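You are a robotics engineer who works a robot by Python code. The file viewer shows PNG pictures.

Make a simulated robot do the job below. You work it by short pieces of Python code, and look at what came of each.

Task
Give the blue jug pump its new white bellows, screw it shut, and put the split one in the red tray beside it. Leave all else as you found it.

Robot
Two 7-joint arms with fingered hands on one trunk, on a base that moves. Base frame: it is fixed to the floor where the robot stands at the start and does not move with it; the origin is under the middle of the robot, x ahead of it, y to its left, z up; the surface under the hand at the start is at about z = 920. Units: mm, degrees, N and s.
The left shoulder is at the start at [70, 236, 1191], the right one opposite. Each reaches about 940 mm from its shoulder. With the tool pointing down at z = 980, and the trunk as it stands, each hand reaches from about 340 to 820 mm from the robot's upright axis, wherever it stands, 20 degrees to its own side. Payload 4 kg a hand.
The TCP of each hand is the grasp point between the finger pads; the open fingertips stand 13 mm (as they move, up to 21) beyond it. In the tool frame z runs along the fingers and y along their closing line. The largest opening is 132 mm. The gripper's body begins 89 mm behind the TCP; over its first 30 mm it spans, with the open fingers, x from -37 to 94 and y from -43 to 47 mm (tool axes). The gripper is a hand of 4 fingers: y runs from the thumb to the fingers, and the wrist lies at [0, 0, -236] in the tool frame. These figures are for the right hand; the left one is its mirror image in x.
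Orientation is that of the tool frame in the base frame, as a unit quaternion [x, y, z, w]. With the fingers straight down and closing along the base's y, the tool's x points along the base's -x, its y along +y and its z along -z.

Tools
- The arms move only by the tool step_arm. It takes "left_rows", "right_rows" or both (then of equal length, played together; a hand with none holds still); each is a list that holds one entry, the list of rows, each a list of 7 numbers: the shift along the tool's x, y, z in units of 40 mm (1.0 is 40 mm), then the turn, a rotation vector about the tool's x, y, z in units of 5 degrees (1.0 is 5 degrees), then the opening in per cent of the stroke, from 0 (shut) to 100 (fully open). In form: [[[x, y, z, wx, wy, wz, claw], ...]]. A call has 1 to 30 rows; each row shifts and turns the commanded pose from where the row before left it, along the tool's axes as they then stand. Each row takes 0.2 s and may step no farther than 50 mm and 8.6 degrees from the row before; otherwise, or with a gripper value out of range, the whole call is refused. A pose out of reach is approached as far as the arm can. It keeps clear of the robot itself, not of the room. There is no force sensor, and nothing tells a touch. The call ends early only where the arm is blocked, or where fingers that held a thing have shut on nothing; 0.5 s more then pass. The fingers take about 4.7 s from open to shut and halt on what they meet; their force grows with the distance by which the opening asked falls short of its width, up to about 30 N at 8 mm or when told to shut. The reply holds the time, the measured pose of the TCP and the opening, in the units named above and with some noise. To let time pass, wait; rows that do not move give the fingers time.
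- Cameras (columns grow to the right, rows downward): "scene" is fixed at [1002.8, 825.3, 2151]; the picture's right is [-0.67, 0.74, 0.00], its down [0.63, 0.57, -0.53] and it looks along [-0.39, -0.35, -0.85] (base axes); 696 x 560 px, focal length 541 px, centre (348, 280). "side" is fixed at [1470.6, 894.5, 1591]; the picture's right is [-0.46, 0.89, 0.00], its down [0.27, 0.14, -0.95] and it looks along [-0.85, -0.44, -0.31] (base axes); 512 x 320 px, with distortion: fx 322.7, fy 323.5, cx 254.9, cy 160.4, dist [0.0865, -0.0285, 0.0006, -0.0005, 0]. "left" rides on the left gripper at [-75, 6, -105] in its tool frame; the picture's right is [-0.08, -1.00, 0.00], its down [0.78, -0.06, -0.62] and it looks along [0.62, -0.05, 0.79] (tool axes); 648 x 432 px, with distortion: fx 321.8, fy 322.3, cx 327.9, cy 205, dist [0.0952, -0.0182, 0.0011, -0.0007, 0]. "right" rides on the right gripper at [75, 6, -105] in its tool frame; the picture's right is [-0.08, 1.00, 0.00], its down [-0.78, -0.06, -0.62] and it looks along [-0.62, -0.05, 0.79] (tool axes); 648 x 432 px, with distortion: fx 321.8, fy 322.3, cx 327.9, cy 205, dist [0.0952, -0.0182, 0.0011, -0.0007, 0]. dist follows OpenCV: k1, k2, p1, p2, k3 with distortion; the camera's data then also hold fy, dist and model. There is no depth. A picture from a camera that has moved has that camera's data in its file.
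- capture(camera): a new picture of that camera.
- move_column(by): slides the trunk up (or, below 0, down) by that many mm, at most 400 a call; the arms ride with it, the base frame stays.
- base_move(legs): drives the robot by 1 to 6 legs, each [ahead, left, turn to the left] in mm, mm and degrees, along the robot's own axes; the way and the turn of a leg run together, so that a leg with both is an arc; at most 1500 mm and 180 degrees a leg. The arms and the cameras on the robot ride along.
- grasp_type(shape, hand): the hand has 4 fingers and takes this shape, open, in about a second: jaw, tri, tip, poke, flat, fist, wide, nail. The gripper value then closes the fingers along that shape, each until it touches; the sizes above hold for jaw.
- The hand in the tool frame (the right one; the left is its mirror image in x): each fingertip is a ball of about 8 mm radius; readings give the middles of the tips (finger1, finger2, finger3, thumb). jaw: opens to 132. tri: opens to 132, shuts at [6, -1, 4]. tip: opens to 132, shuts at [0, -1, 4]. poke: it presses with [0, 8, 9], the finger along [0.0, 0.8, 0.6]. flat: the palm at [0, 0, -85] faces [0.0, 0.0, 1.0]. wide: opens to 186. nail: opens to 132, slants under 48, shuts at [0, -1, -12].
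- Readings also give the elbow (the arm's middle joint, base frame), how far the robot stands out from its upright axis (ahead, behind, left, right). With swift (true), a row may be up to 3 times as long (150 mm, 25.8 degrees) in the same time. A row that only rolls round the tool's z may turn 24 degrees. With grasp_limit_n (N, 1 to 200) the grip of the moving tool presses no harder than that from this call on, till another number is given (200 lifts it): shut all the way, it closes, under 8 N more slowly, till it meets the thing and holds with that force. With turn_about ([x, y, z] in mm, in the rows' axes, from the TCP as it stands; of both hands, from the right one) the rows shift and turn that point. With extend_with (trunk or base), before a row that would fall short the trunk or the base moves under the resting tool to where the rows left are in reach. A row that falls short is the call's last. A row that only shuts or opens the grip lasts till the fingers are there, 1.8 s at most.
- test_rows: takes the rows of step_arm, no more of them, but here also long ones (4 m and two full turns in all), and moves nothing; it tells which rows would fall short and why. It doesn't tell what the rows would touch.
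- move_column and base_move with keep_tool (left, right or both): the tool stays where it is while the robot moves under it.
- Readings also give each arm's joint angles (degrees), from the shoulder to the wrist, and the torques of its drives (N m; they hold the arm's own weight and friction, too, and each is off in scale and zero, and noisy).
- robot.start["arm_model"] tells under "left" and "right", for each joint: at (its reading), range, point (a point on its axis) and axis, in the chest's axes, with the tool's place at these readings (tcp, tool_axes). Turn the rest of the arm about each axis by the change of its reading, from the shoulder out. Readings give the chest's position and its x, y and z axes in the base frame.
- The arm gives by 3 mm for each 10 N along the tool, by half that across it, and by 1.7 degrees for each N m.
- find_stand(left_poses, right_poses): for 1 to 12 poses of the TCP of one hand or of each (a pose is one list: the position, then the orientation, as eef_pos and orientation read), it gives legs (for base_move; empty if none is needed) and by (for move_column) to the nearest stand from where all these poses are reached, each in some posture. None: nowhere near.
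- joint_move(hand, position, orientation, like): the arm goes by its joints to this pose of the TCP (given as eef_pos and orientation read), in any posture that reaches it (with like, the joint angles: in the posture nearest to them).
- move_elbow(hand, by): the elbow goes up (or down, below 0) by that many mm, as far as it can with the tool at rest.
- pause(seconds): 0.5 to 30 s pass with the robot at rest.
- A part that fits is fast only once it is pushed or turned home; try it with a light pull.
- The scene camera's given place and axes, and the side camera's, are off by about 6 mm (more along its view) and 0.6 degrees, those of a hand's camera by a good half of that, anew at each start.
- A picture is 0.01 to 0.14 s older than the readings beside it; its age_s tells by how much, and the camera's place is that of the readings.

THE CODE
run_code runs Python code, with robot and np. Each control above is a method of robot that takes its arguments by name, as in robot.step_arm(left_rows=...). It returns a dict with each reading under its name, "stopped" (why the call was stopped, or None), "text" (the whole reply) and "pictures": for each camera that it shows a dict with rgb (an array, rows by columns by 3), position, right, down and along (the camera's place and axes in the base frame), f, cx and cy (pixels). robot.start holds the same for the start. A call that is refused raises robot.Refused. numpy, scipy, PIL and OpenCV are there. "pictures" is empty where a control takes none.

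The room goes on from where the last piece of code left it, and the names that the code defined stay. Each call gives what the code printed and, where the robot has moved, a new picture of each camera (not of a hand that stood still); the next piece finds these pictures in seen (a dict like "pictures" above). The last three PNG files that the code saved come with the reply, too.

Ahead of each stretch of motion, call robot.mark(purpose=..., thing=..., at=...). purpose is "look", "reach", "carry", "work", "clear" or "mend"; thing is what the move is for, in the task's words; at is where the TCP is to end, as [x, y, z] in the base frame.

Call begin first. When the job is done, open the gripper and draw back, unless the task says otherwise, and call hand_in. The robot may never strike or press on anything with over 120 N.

Request:
begin()

```text
The code runs in /workdir/runs/start0.
time: 0.0
left_eef_pos: [421.8, 296.3, 1176.4]
left_orientation: [-0.001, 1.0, -0.001, 0.0]
left_width: 131.7
left_shape: jaw
left_fingertips: [[-22.7, 73.7, 5.6], [0.3, 74.3, 4.9], [23.5, 73.6, 4.6], [0.0, -76.6, 3.6]]
left_joint angles: [-6.9, 146.5, 29.6, 113.9, -70.9, 55.4, -126.5]
left_joint torques: [14.14, 6.31, 6.25, -8.25, 0.0, 0.0, 0.0]
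left_elbow: [132.7, 415.3, 1484.0]
right_eef_pos: [400.5, -89.5, 1236.0]
right_orientation: [0.0, 1.0, 0.0, -0.001]
right_width: 132.3
right_shape: jaw
right_fingertips: [[23.7, 73.9, 4.4], [-0.3, 73.8, 5.3], [-23.2, 74.2, 4.8], [-0.3, -74.7, 3.8]]
right_joint angles: [157.4, 19.6, -112.4, 102.6, -83.7, 61.4, 73.2]
right_joint torques: [9.33, 1.51, 3.88, -6.75, 0.02, 0.02, -0.06]
right_elbow: [212.0, -326.7, 1497.1]
trunk travel left (down, up): [-671.0, 269.0]
robot x, y, heading: [1.9, 0.2, 0.2]
stands out: [521.0, 288.0, 496.0, 394.0]
chest position: [2.4, 0.3, 1190.2]
chest axes: [[1.0, 0.0, -0.0024], [0.0, 1.0, -0.0007], [0.0024, 0.0007, 1.0]]
at 0 s; pictures: scene, right, left, side
```

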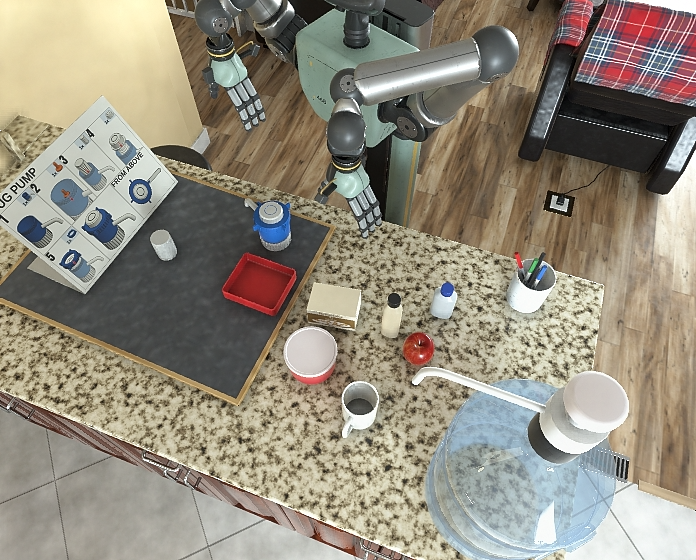

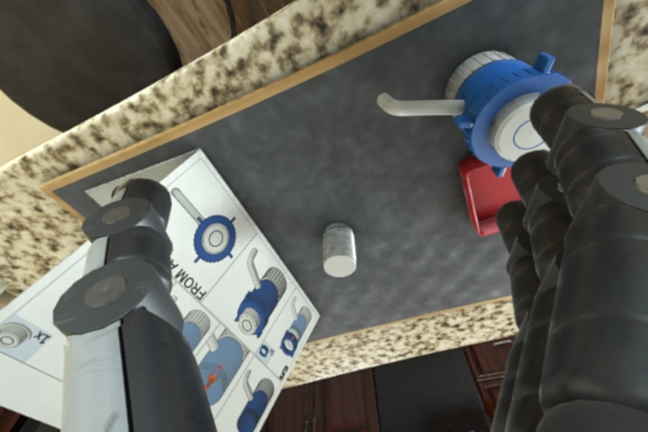

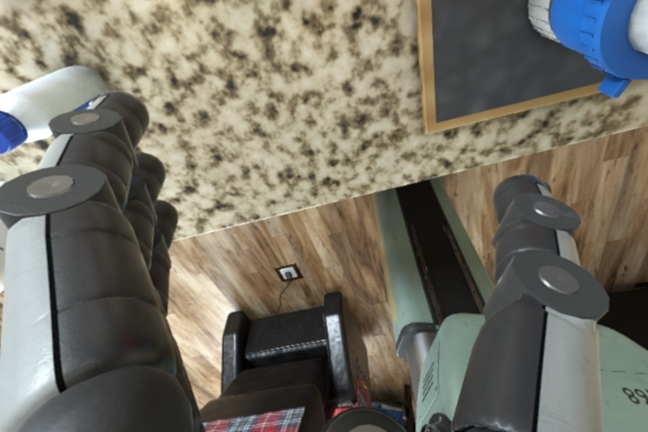

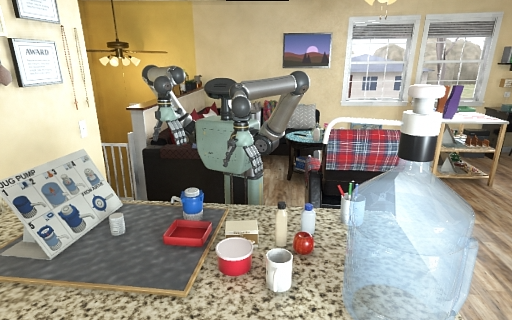

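```python
from PIL import Image
import cv2, os
P=robot.start['pictures']
for k,v in P.items():
    print(k,{a:(b if a!='rgb' else b.shape) for a,b in v.items()})
def crop(pic,x0,y0,x1,y1,s,name,rot=0):
    im=Image.fromarray(pic['rgb'][y0:y1,x0:x1]).resize((int((x1-x0)*s),int((y1-y0)*s)),Image.LANCZOS)
    if rot: im=im.rotate(rot,expand=True,resample=Image.BICUBIC)
    im.save(name)
crop(P['scene'],0,85,190,305,5,'a.png')
crop(P['scene'],130,170,340,330,5,'b.png')
crop(P['right'],360,30,620,250,4,'c.png')
print(os.getcwd())
print([k for k in robot.start])
print(robot.start['arm_model'])
```

```text
scene {'position': array([1002.8,  825.3, 2151. ]), 'right': array([-0.6706,  0.7418,  0.    ]), 'down': array([ 0.6307,  0.5702, -0.5263]), 'along': array([-0.3904, -0.353 , -0.8503]), 'f': 541.3, 'cx': 348.0, 'cy': 280.0, 'age_s': 0.072, 'rgb': (560, 696, 3)}
right {'position': array([ 327.3,  -81.9, 1341.4]), 'right': array([ 0.0782,  0.997 , -0.0016]), 'down': array([ 0.7859, -0.0606,  0.6155]), 'along': array([ 0.6135, -0.0495, -0.7881]), 'f': 321.8, 'cx': 327.9, 'cy': 205.0, 'fy': 322.3, 'dist': array([ 0.0952, -0.0182,  0.0011, -0.0007,  0.    ]), 'model': 'radial', 'age_s': 0.035, 'rgb': (432, 648, 3)}
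left {'position': array([ 496.2,  303.9, 1279.9]), 'right': array([ 7.910e-02, -9.968e-01,  3.000e-04]), 'down': array([-0.7856, -0.0621,  0.6157]), 'along': array([-0.6137, -0.049 , -0.788 ]), 'f': 321.8, 'cx': 327.9, 'cy': 205.0, 'fy': 322.3, 'dist': array([ 0.0952, -0.0182,  0.0011, -0.0007,  0.    ]), 'model': 'radial', 'age_s': 0.041, 'rgb': (432, 648, 3)}
side {'position': array([1470.6,  894.5, 1591. ]), 'right': array([-0.4585,  0.8887,  0.    ]), 'down': array([ 0.2723,  0.1405, -0.9519]), 'along': array([-0.846 , -0.4365, -0.3064]), 'f': 322.7, 'cx': 254.9, 'cy': 160.4, 'fy': 323.5, 'dist': array([ 0.0865, -0.0285,  0.0006, -0.0005,  0.    ]), 'model': 'radial', 'age_s': 0.064, 'rgb': (320, 512, 3)}
/workdir/runs/start0
['stopped', 'text', 'time', 'left_eef_pos', 'left_orientation', 'left_width', 'left_shape', 'left_fingertips', 'left_joint angles', 'left_joint torques', 'left_elbow', 'right_eef_pos', 'right_orientation', 'right_width', 'right_shape', 'right_fingertips', 'right_joint angles', 'right_joint torques', 'right_elbow', 'trunk travel left (down, up)', 'robot x, y, heading', 'stands out', 'chest position', 'chest axes', 'pictures', 'arm_model']
{'left': {'at': [-6.94, 146.53, 29.55, 113.85, -70.95, 55.41, -126.5], 'range': [[-66.0, 170.0], [-23.0, 147.0], [-147.0, 147.0], [2.0, 144.0], [-84.0, 84.0], [-115.0, 115.0], [-172.0, 172.0]], 'point': [[67.1, 161.4, 0.6], [67.1, 234.7, 0.6], [77.4, 292.1, 87.0], [129.5, 413.2, 293.7], [362.2, 255.9, 268.5], [414.2, 294.4, 224.1], [414.5, 294.4, 169.1]], 'axis': [[0.0, -1.0, -0.0007], [0.993, 0.0001, -0.1184], [-0.0988, -0.551, -0.8287], [0.4329, 0.726, -0.5343], [-0.4527, -0.3375, -0.8253], [-0.5955, 0.8034, -0.0019], [-0.0041, -0.0007, 1.0]], 'slides': [False, False, False, False, False, False, False], 'tcp':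 [415.2, 294.5, -12.2], 'tool_axes': [[-1.0, -0.0009, -0.0041], [-0.0009, 1.0, 0.0007], [0.0041, 0.0007, -1.0]]}, 'right': {'at': [157.36, 19.65, -112.35, 102.57, -83.68, 61.45, 73.19], 'range': [[-66.0, 170.0], [-23.0, 147.0], [-147.0, 147.0], [2.0, 144.0], [-84.0, 84.0], [-115.0, 115.0], [-172.0, 172.0]], 'point': [[67.1, -163.1, 0.3], [67.1, -236.3, 0.3], [104.7, -271.4, 90.9], [207.1, -326.0, 306.9], [328.0, -71.7, 320.4], [394.1, -91.6, 283.2], [394.3, -91.6, 228.2]], 'axis': [[0.0, -1.0, -0.0007], [0.9239, 0.0003, -0.3827], [0.3604, -0.3369, 0.8699], [-0.8055, 0.3579, 0.4723], [0.4541, -0.1393, 0.88], [0.2897, 0.9571, 0.002], [0.0038, 0.0009, -1.0]], 'slides': [False, False, False, False, False, False, False], 'tcp': [395.0, -91.4, 46.8], 'tool_axes': [[-1.0, 0.0006, -0.0038], [0.0005, 1.0, 0.0009], [0.0038, 0.0009, -1.0]]}}
at 0 s; pictures: a.png, b.png, c.png
```

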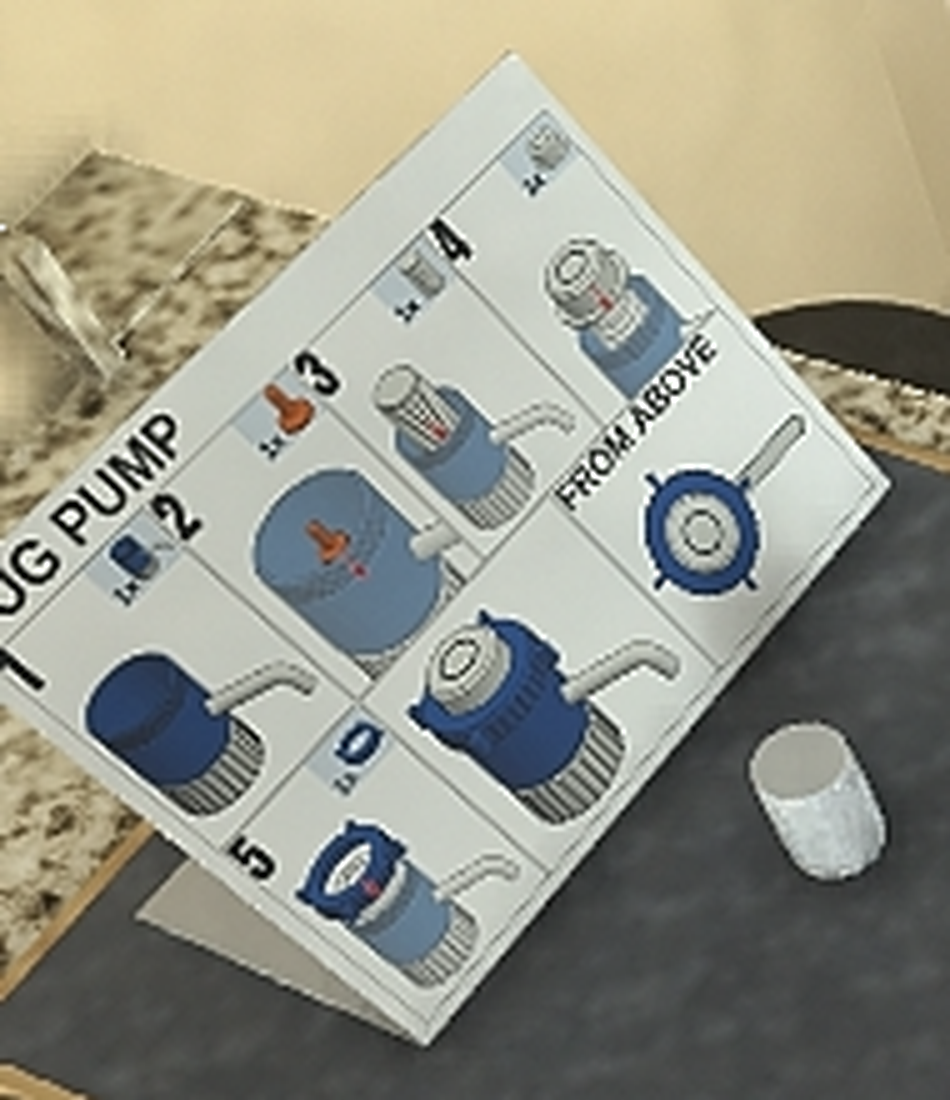

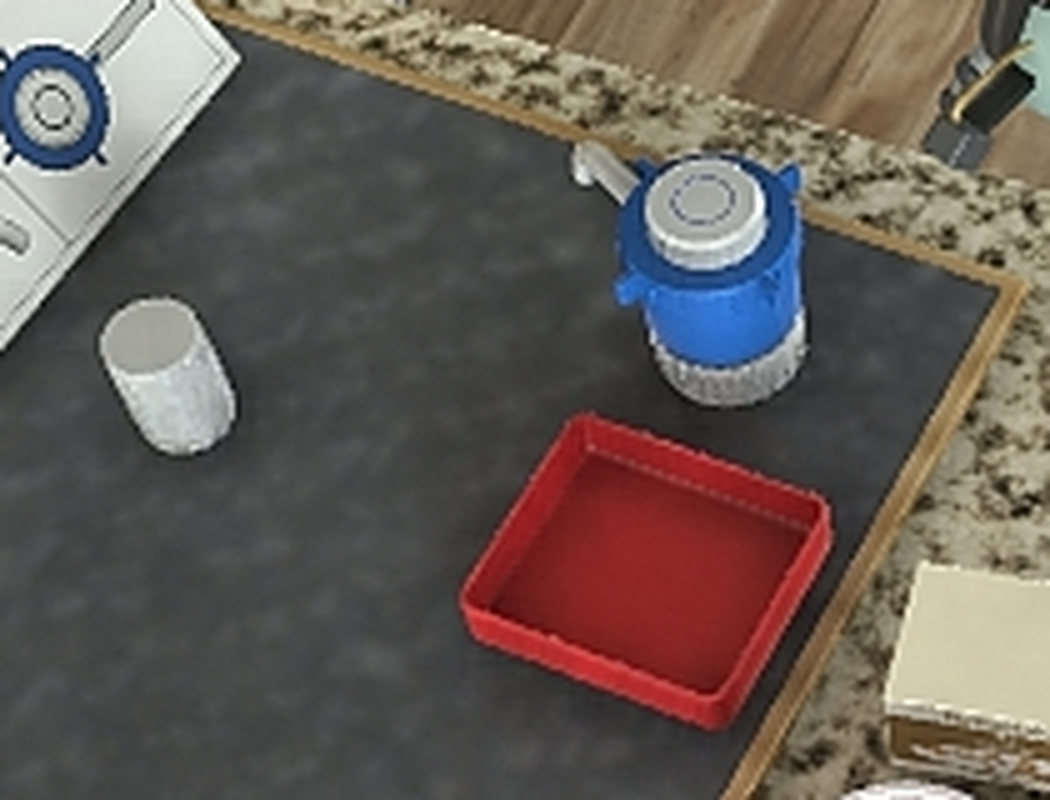

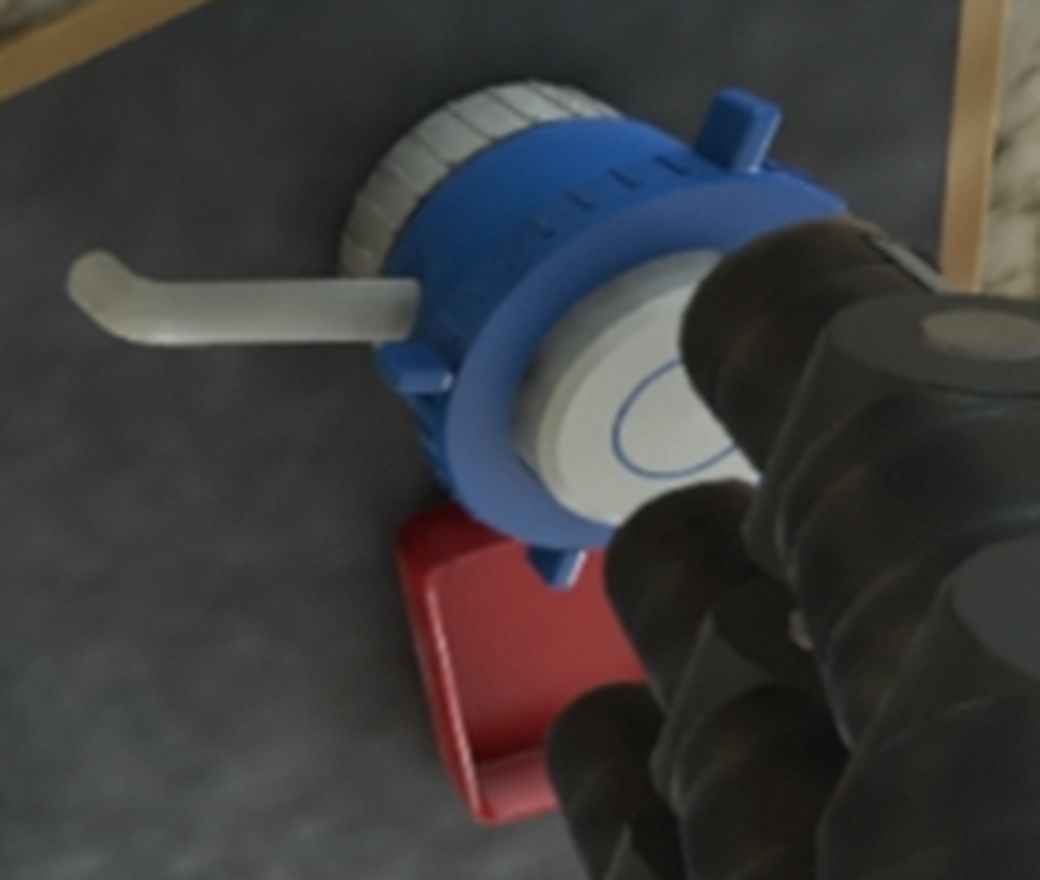

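```python
def avg(cam,n=8):
    ps=[robot.capture(camera=cam)['pictures'][cam] for i in range(n)]
    p=dict(ps[-1]); p['rgb']=np.clip(np.mean([q['rgb'].astype(float) for q in ps],0),0,255).astype(np.uint8)
    return p
S=avg('scene'); Rr=avg('right'); Lf=avg('left'); Sd=avg('side')
src=np.float32([[-14,205],[102,95],[178,182],[85,294.5]])
# card corners: TL unknown
def warp(pic,src,name,W=1400,H=1000):
    M=cv2.getPerspectiveTransform(np.float32(src),np.float32([[0,0],[W,0],[W,H],[0,H]]))
    Image.fromarray(cv2.warpPerspective(pic['rgb'],M,(W,H),flags=cv2.INTER_CUBIC)).save(name)
warp(S,[[-14,205],[102,95],[178,182],[85,294.5]],'a.png')
crop(Rr,0,130,340,432,3.5,'b.png',rot=130)
crop(Sd,0,140,260,300,5,'c.png')
```

```text
at 0 s; pictures: a.png, b.png, c.png
```

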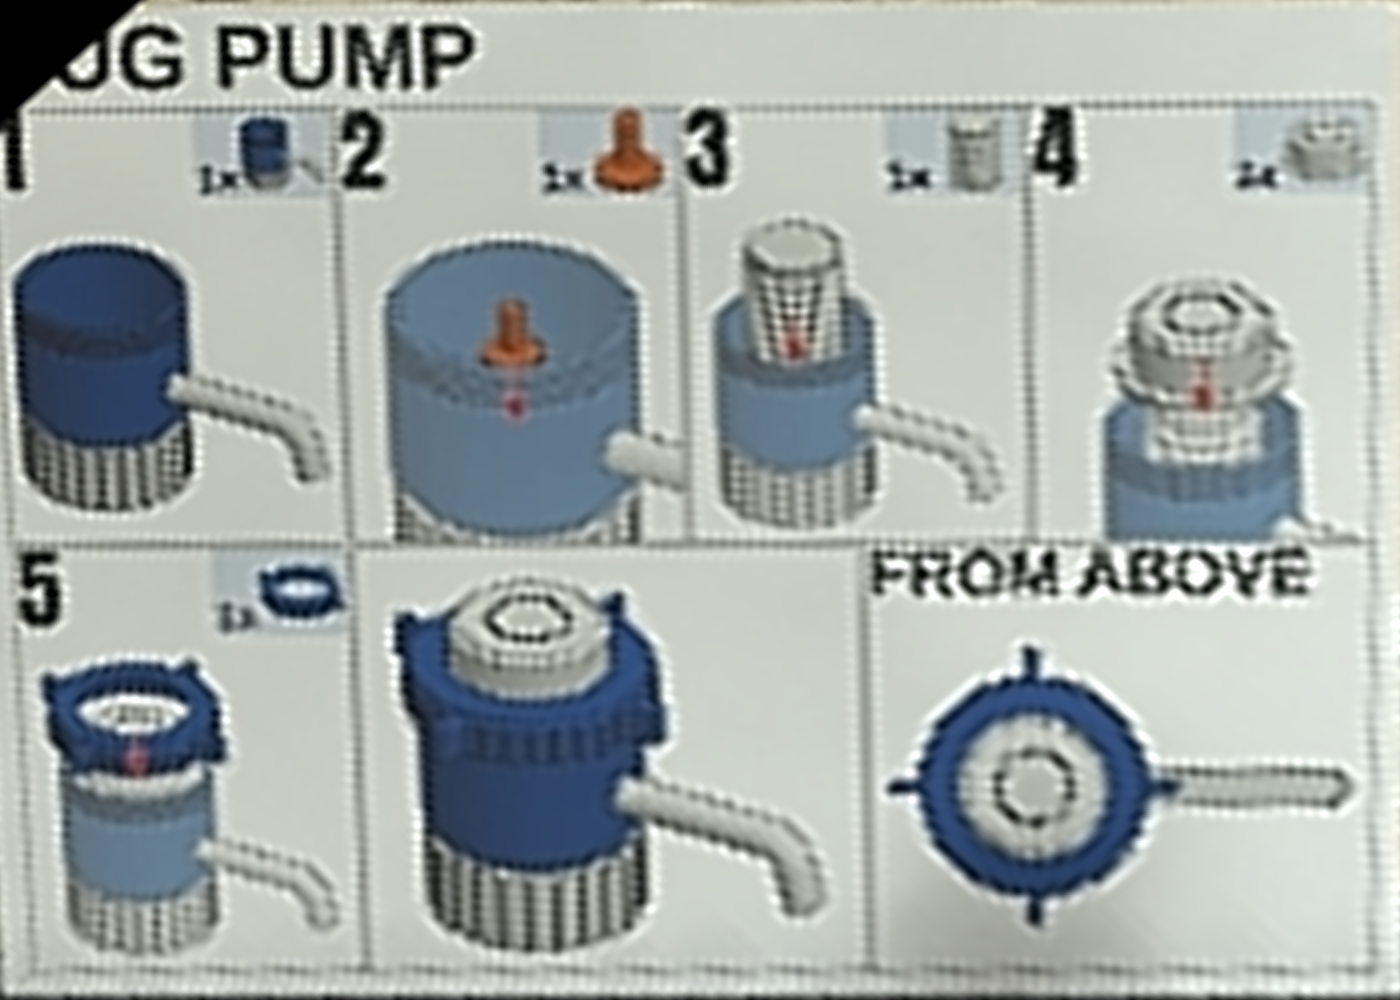

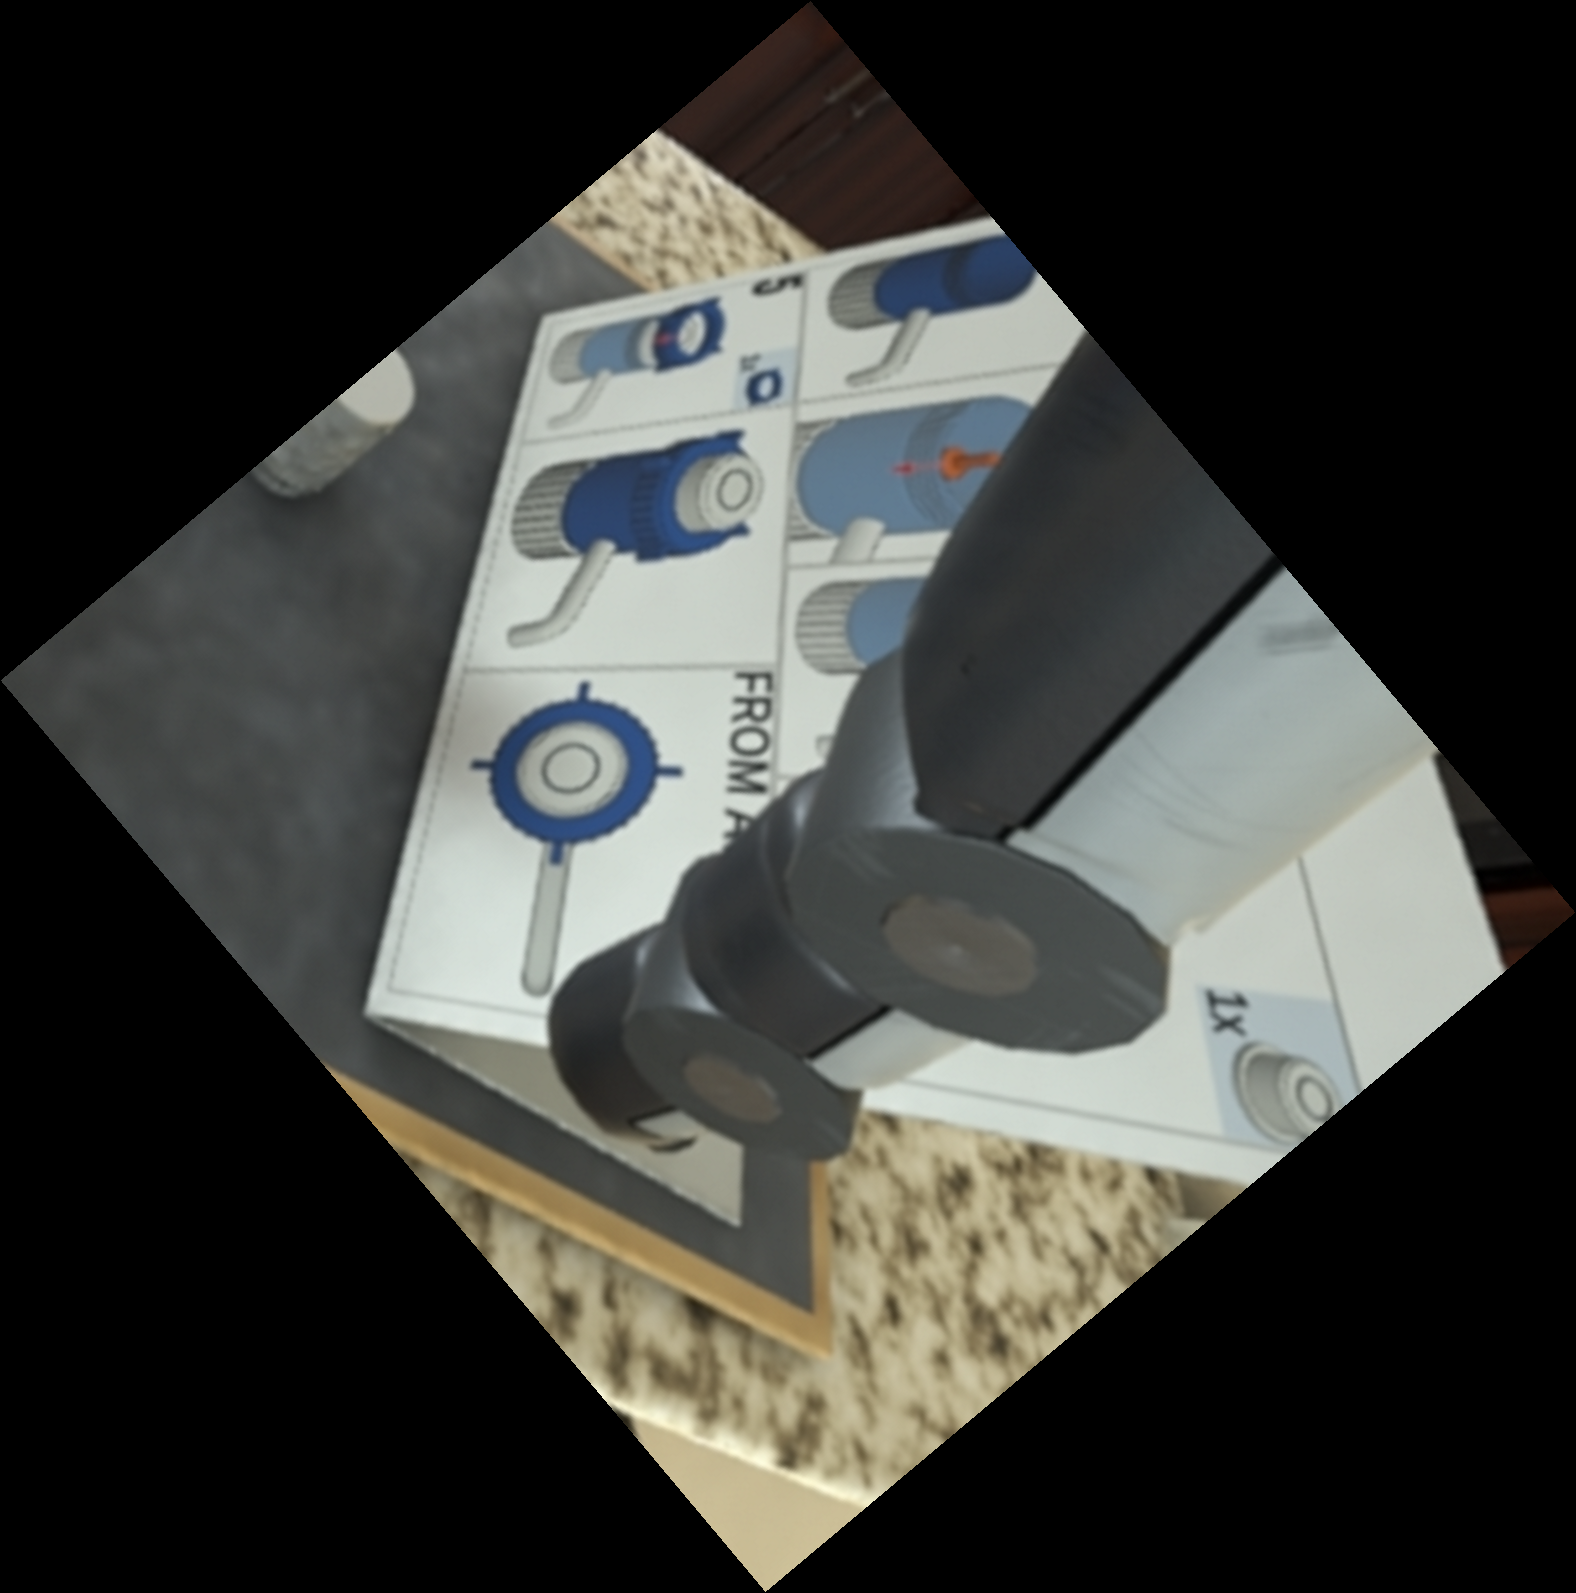

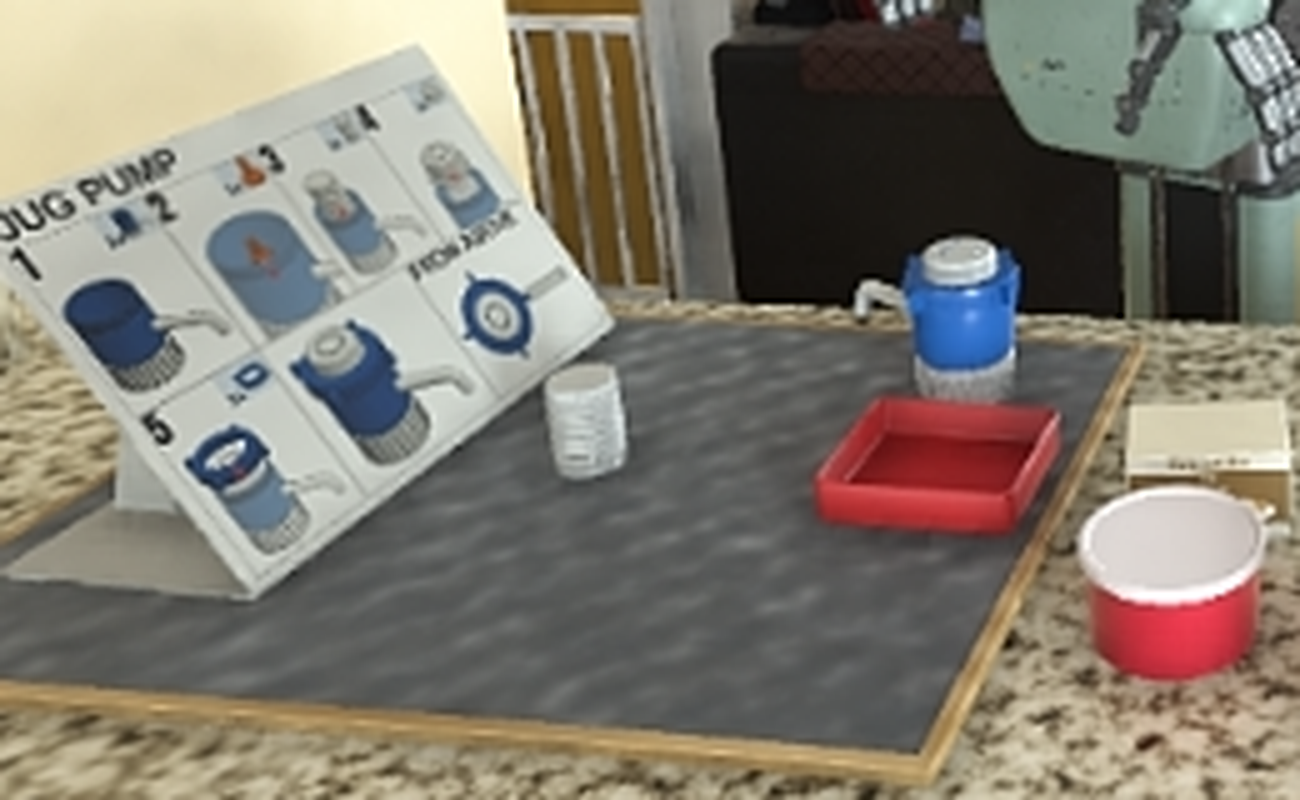

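```python
from scipy.spatial.transform import Rotation as Rot
from scipy.optimize import least_squares
from PIL import ImageDraw
def KD(p):
    K=np.array([[p['f'],0,p['cx']],[0,p.get('fy',p['f']),p['cy']],[0,0,1.]])
    D=np.array(p.get('dist',np.zeros(5)),float)
    return K,D
def ray(p,uv):
    K,D=KD(p)
    x=cv2.undistortPointsIter(np.array([[uv]],float),K,D,None,None,(3,100,1e-9))[0,0] if hasattr(cv2,'undistortPointsIter') else cv2.undistortPoints(np.array([[uv]],float),K,D)[0,0]
    d=p['right']*x[0]+p['down']*x[1]+p['along']
    return np.array(p['position'],float),d/np.linalg.norm(d)
def atz(p,uv,z):
    o,d=ray(p,uv); return o+d*(z-o[2])/d[2]
def proj(p,X):
    X=np.atleast_2d(np.array(X,float))-p['position']
    c=np.stack([X@p['right'],X@p['down'],X@p['along']],1)
    K,D=KD(p)
    return cv2.projectPoints(c.reshape(-1,1,3),np.zeros(3),np.zeros(3),K,D)[0][:,0]
def tri(*obs):
    A=np.zeros((3,3));b=np.zeros(3);rs=[]
    for p,uv in obs:
        o,d=ray(p,uv);M=np.eye(3)-np.outer(d,d);A+=M;b+=M@o;rs.append((o,M))
    X=np.linalg.solve(A,b)
    return X.round(1),[round(float(np.linalg.norm(M@(X-o))),1) for o,M in rs]
def circ(c,r,z,n=72):
    a=np.linspace(0,2*np.pi,n); return np.stack([c[0]+r*np.cos(a),c[1]+r*np.sin(a),np.full(n,z)],1)
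def view(pic,box,s,name,curves=[],grid=0,gamma=1):
    x0,y0,x1,y1=box
    a=pic['rgb'][y0:y1,x0:x1]
    if gamma!=1: a=(255*(a/255.)**gamma).astype(np.uint8)
    im=Image.fromarray(a).resize((int(a.shape[1]*s),int(a.shape[0]*s)),Image.BICUBIC)
    dr=ImageDraw.Draw(im)
    cols=['red','yellow','lime','magenta','cyan','orange']
    for i,c in enumerate(curves):
        q=(proj(pic,c)-[x0,y0]+0.5)*s
        if len(q)==1: dr.ellipse([q[0,0]-3,q[0,1]-3,q[0,0]+3,q[0,1]+3],outline=cols[i%6])
        else: dr.line([tuple(x) for x in q],fill=cols[i%6],width=1)
    if grid:
        for x in range((x0//grid+1)*grid,x1,grid):
            X=(x-x0+.5)*s; dr.line([(X,0),(X,8)],fill='yellow'); dr.text((X+2,8),str(x),fill='yellow')
            for y in range((y0//grid+1)*grid,y1,grid):
                Y=(y-y0+.5)*s; dr.point([(X,Y),(X+1,Y),(X,Y+1),(X-1,Y),(X,Y-1)],fill='yellow')
        for y in range((y0//grid+1)*grid,y1,grid):
            Y=(y-y0+.5)*s; dr.line([(0,Y),(8,Y)],fill='yellow'); dr.text((10,Y-5),str(y),fill='yellow')
    if name: im.save(name)
    return im
view(S,(235,190,305,260),14,'a.png',grid=10)
view(Rr,(365,35,605,245),5,'b.png',grid=10)
im1=view(Rr,(305,210,375,290),8,None,grid=10);im2=view(S,(140,220,190,270),12,None,grid=10);im3=view(Lf,(508,0,648,110),5,None,grid=10);im4=view(Sd,(165,180,215,230),12,None,grid=10)
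W=Image.new('RGB',(1320,1250));W.paste(im1,(0,0));W.paste(im2,(710,0));W.paste(im3,(0,650));W.paste(im4,(710,650));W.save('c.png')
```

```text
at 0 s; pictures: a.png, b.png, c.png
```

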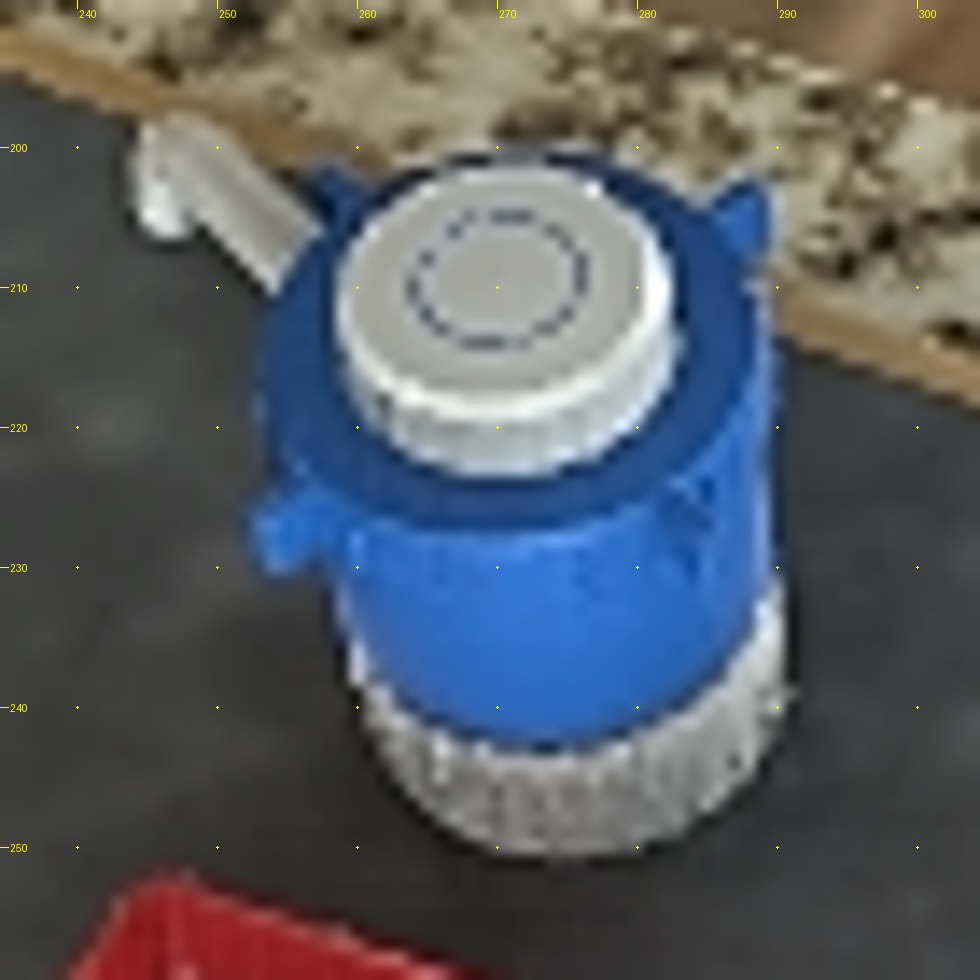

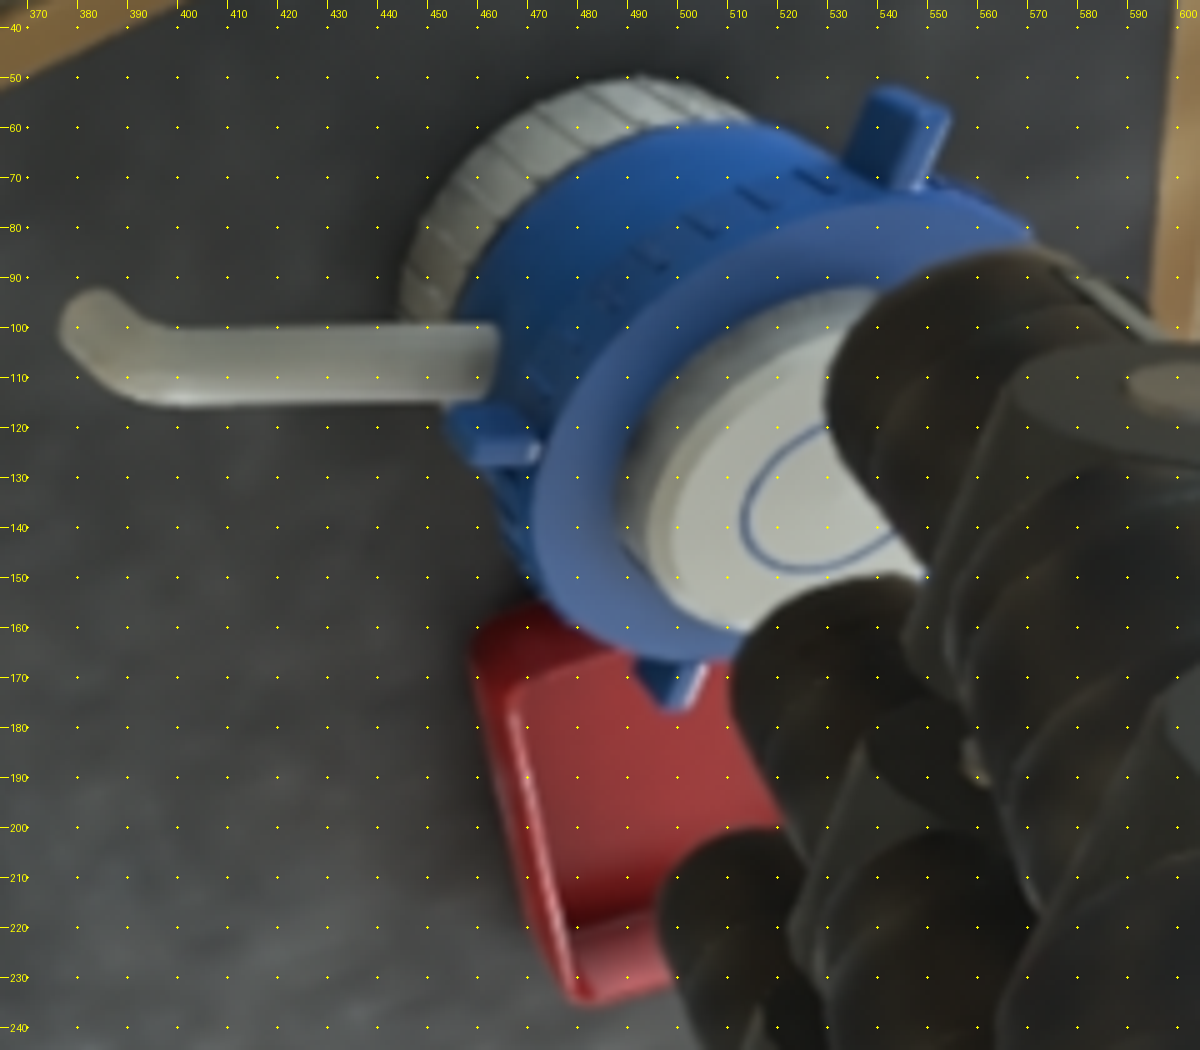

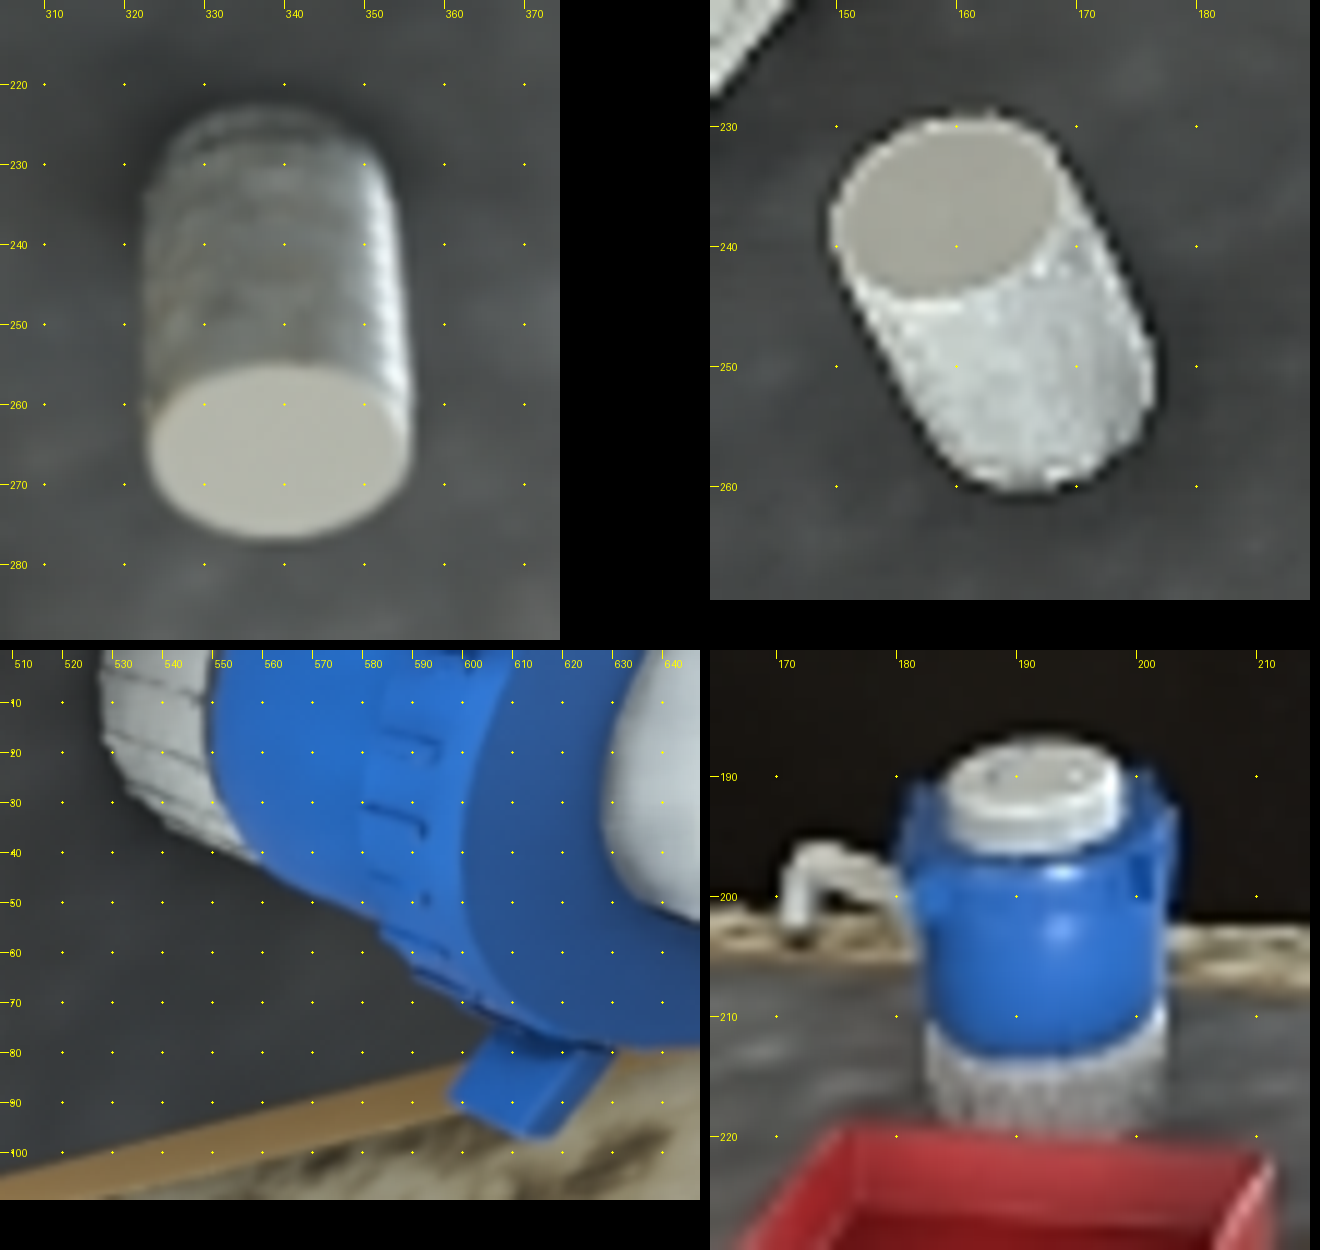

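```python
print('button top',tri((S,(270,209.5)),(Rr,(534,133)),(Sd,(191.5,189.5))))
print('button top',tri((S,(270,209.5)),(Rr,(534,133))))
print('bellows top',tri((S,(159.3,237)),(Rr,(339.3,265.7)),(Sd,(116,215.3))))
print('bellows top',tri((S,(159.3,237)),(Rr,(339.3,265.7))))
print('lug near top outer',tri((S,(288.5,203)),(Rr,(551.5,57)),(Lf,(615,96.5))))
print('lug near top outer',tri((Rr,(551.5,57)),(Lf,(615,96.5))))
print('lug spout',tri((S,(257.5,201.7)),(Rr,(459.5,125))))
print('lug far',tri((S,(253,225.5)),(Rr,(500,176))))
print('mat corner',tri((S,(335.5,226)),(Lf,(425,133.5)),(Sd,(228.5,208))))
print('mat corner2',tri((S,(237.5,404)),(Sd,(186.5,297))))
print('card corner',tri((S,(177.7,181.5)),(Rr,(200,148.5)),(Sd,(123,205))))
print('card corner',tri((S,(85,294)),(Rr,(320,315.5)),(Sd,(50,259.5))))
print('card top',tri((S,(102,95)),(Sd,(83,148.5))))
print('spout bend',tri((S,(246.5,200)),(Rr,(393,107)),(Sd,(172.5,197))))
for uv,uv2 in [((246.5,252),(175,219)),((296,271),(211.5,221.5)),((274.5,311),(202,239.5)),((222,290.5),(163,236))]:
    print('tray',tri((S,uv),(Sd,uv2)))
```

```text
button top (array([ 479. ,   87.4, 1064. ]), [4.5, 6.3, 3.4])
button top (array([ 477.7,   87.8, 1067. ]), [5.0, 5.0])
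bellows top (array([ 709.2,  -97.5, 1007.8]), [5.1, 3.6, 1.5])
bellows top (array([ 709.4,  -97.9, 1008.6]), [4.3, 4.3])
lug near top outer (array([ 421.8,   94. , 1044.4]), [4.3, 5.1, 3.2])
lug near top outer (array([ 421.2,   96.5, 1042.8]), [3.5, 3.5])
lug spout (array([ 472.9,   30.3, 1046.8]), [4.1, 4.1])
lug far (array([ 534.6,   81.1, 1048.2]), [4.7, 4.7])
mat corner (array([338.4, 176.7, 935. ]), [3.0, 2.9, 1.4])
mat corner2 (array([863.8, 355.2, 923.2]), [2.7, 2.7])
card corner (array([ 529.8, -277.7,  936.8]), [5.7, 1.7, 4.3])
card corner (array([ 934.5, -148.5,  941.2]), [3.7, 1.6, 2.2])
card top (array([ 571.7, -430.5, 1195.6]), [4.4, 4.4])
spout bend (array([ 468.8,  -27.9, 1000.9]), [4.4, 6.4, 2.6])
tray (array([575.7,  73.5, 967. ]), [1.5, 1.5])
tray (array([530.1, 216. , 968.7]), [0.1, 0.1])
tray (array([648.3, 257.4, 964.6]), [0.5, 0.5])
tray (array([697.2, 119.4, 968.6]), [1.2, 1.2])
at 0 s; pictures: none, as the robot has not moved
```

```python
rs=[robot.capture(camera='right') for i in range(6)]
print(rs[0].keys())
print(rs[0]['text'])
for r in rs:
    p=r['pictures']['right']
    print(r.get('right_eef_pos'),r.get('right_orientation'),p['position'],p['along'],p['right'])
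print(Rr['position'],Lf['position'])
print('box',[tri((S,a),(Sd,b)) for a,b in [((313.5,283),(226,221)),((361.5,289.5),(257,220.5)),((357,319),(258,233)),((307,311),(225,233))]])
print('counter edge',[atz(S,uv,920).round() for uv in [(20,116),(200,170),(400,226),(603,284)]], [atz(Lf,uv,920).round() for uv in [(178,240),(375,192),(645,126)]])
print('bottle',tri((S,(394,298)),(Sd,(282,203))),tri((S,(447,287)),(Sd,(309,204))))
view(S,(180,0,540,260),3.5,'a.png')
view(Sd,(130,55,320,215),6,'b.png')
```

```text
dict_keys(['stopped', 'text', 'taken', 'pictures'])
taken
None None [ 327.3  -81.9 1341.4] [ 0.6135 -0.0495 -0.7881] [ 0.0782  0.997  -0.0016]
None None [ 327.3  -81.9 1341.4] [ 0.6135 -0.0495 -0.7881] [ 0.0782  0.997  -0.0016]
None None [ 327.3  -81.9 1341.4] [ 0.6135 -0.0495 -0.7881] [ 0.0782  0.997  -0.0016]
None None [ 327.3  -81.9 1341.4] [ 0.6135 -0.0495 -0.7881] [ 0.0782  0.997  -0.0016]
None None [ 327.3  -81.9 1341.4] [ 0.6135 -0.0495 -0.7881] [ 0.0782  0.997  -0.0016]
None None [ 327.3  -81.9 1341.4] [ 0.6135 -0.0495 -0.7881] [ 0.0782  0.997  -0.0016]
[ 327.3  -81.9 1341.4] [ 496.2  303.9 1279.9]
box [(array([534.3, 285.9, 990.2]), [0.9, 0.9]), (array([464.5, 384.5, 982.9]), [0.1, 0.1]), (array([531.6, 425.7, 973.9]), [2.6, 2.6]), (array([600.6, 325.2, 983.5]), [0.8, 0.8])]
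counter edge [array([ 691., -912.,  920.]), array([ 448., -287.,  920.]), array([204., 303., 920.]), array([ -8., 826., 920.])] [array([131., 503., 920.]), array([244., 219., 920.]), array([357., -65., 920.])]
bottle (array([ 480.1,  493.3, 1087.4]), [0.2, 0.2]) (array([ 349.2,  553.6, 1041.5]), [0.1, 0.1])
at 0 s; pictures: a.png, b.png
```

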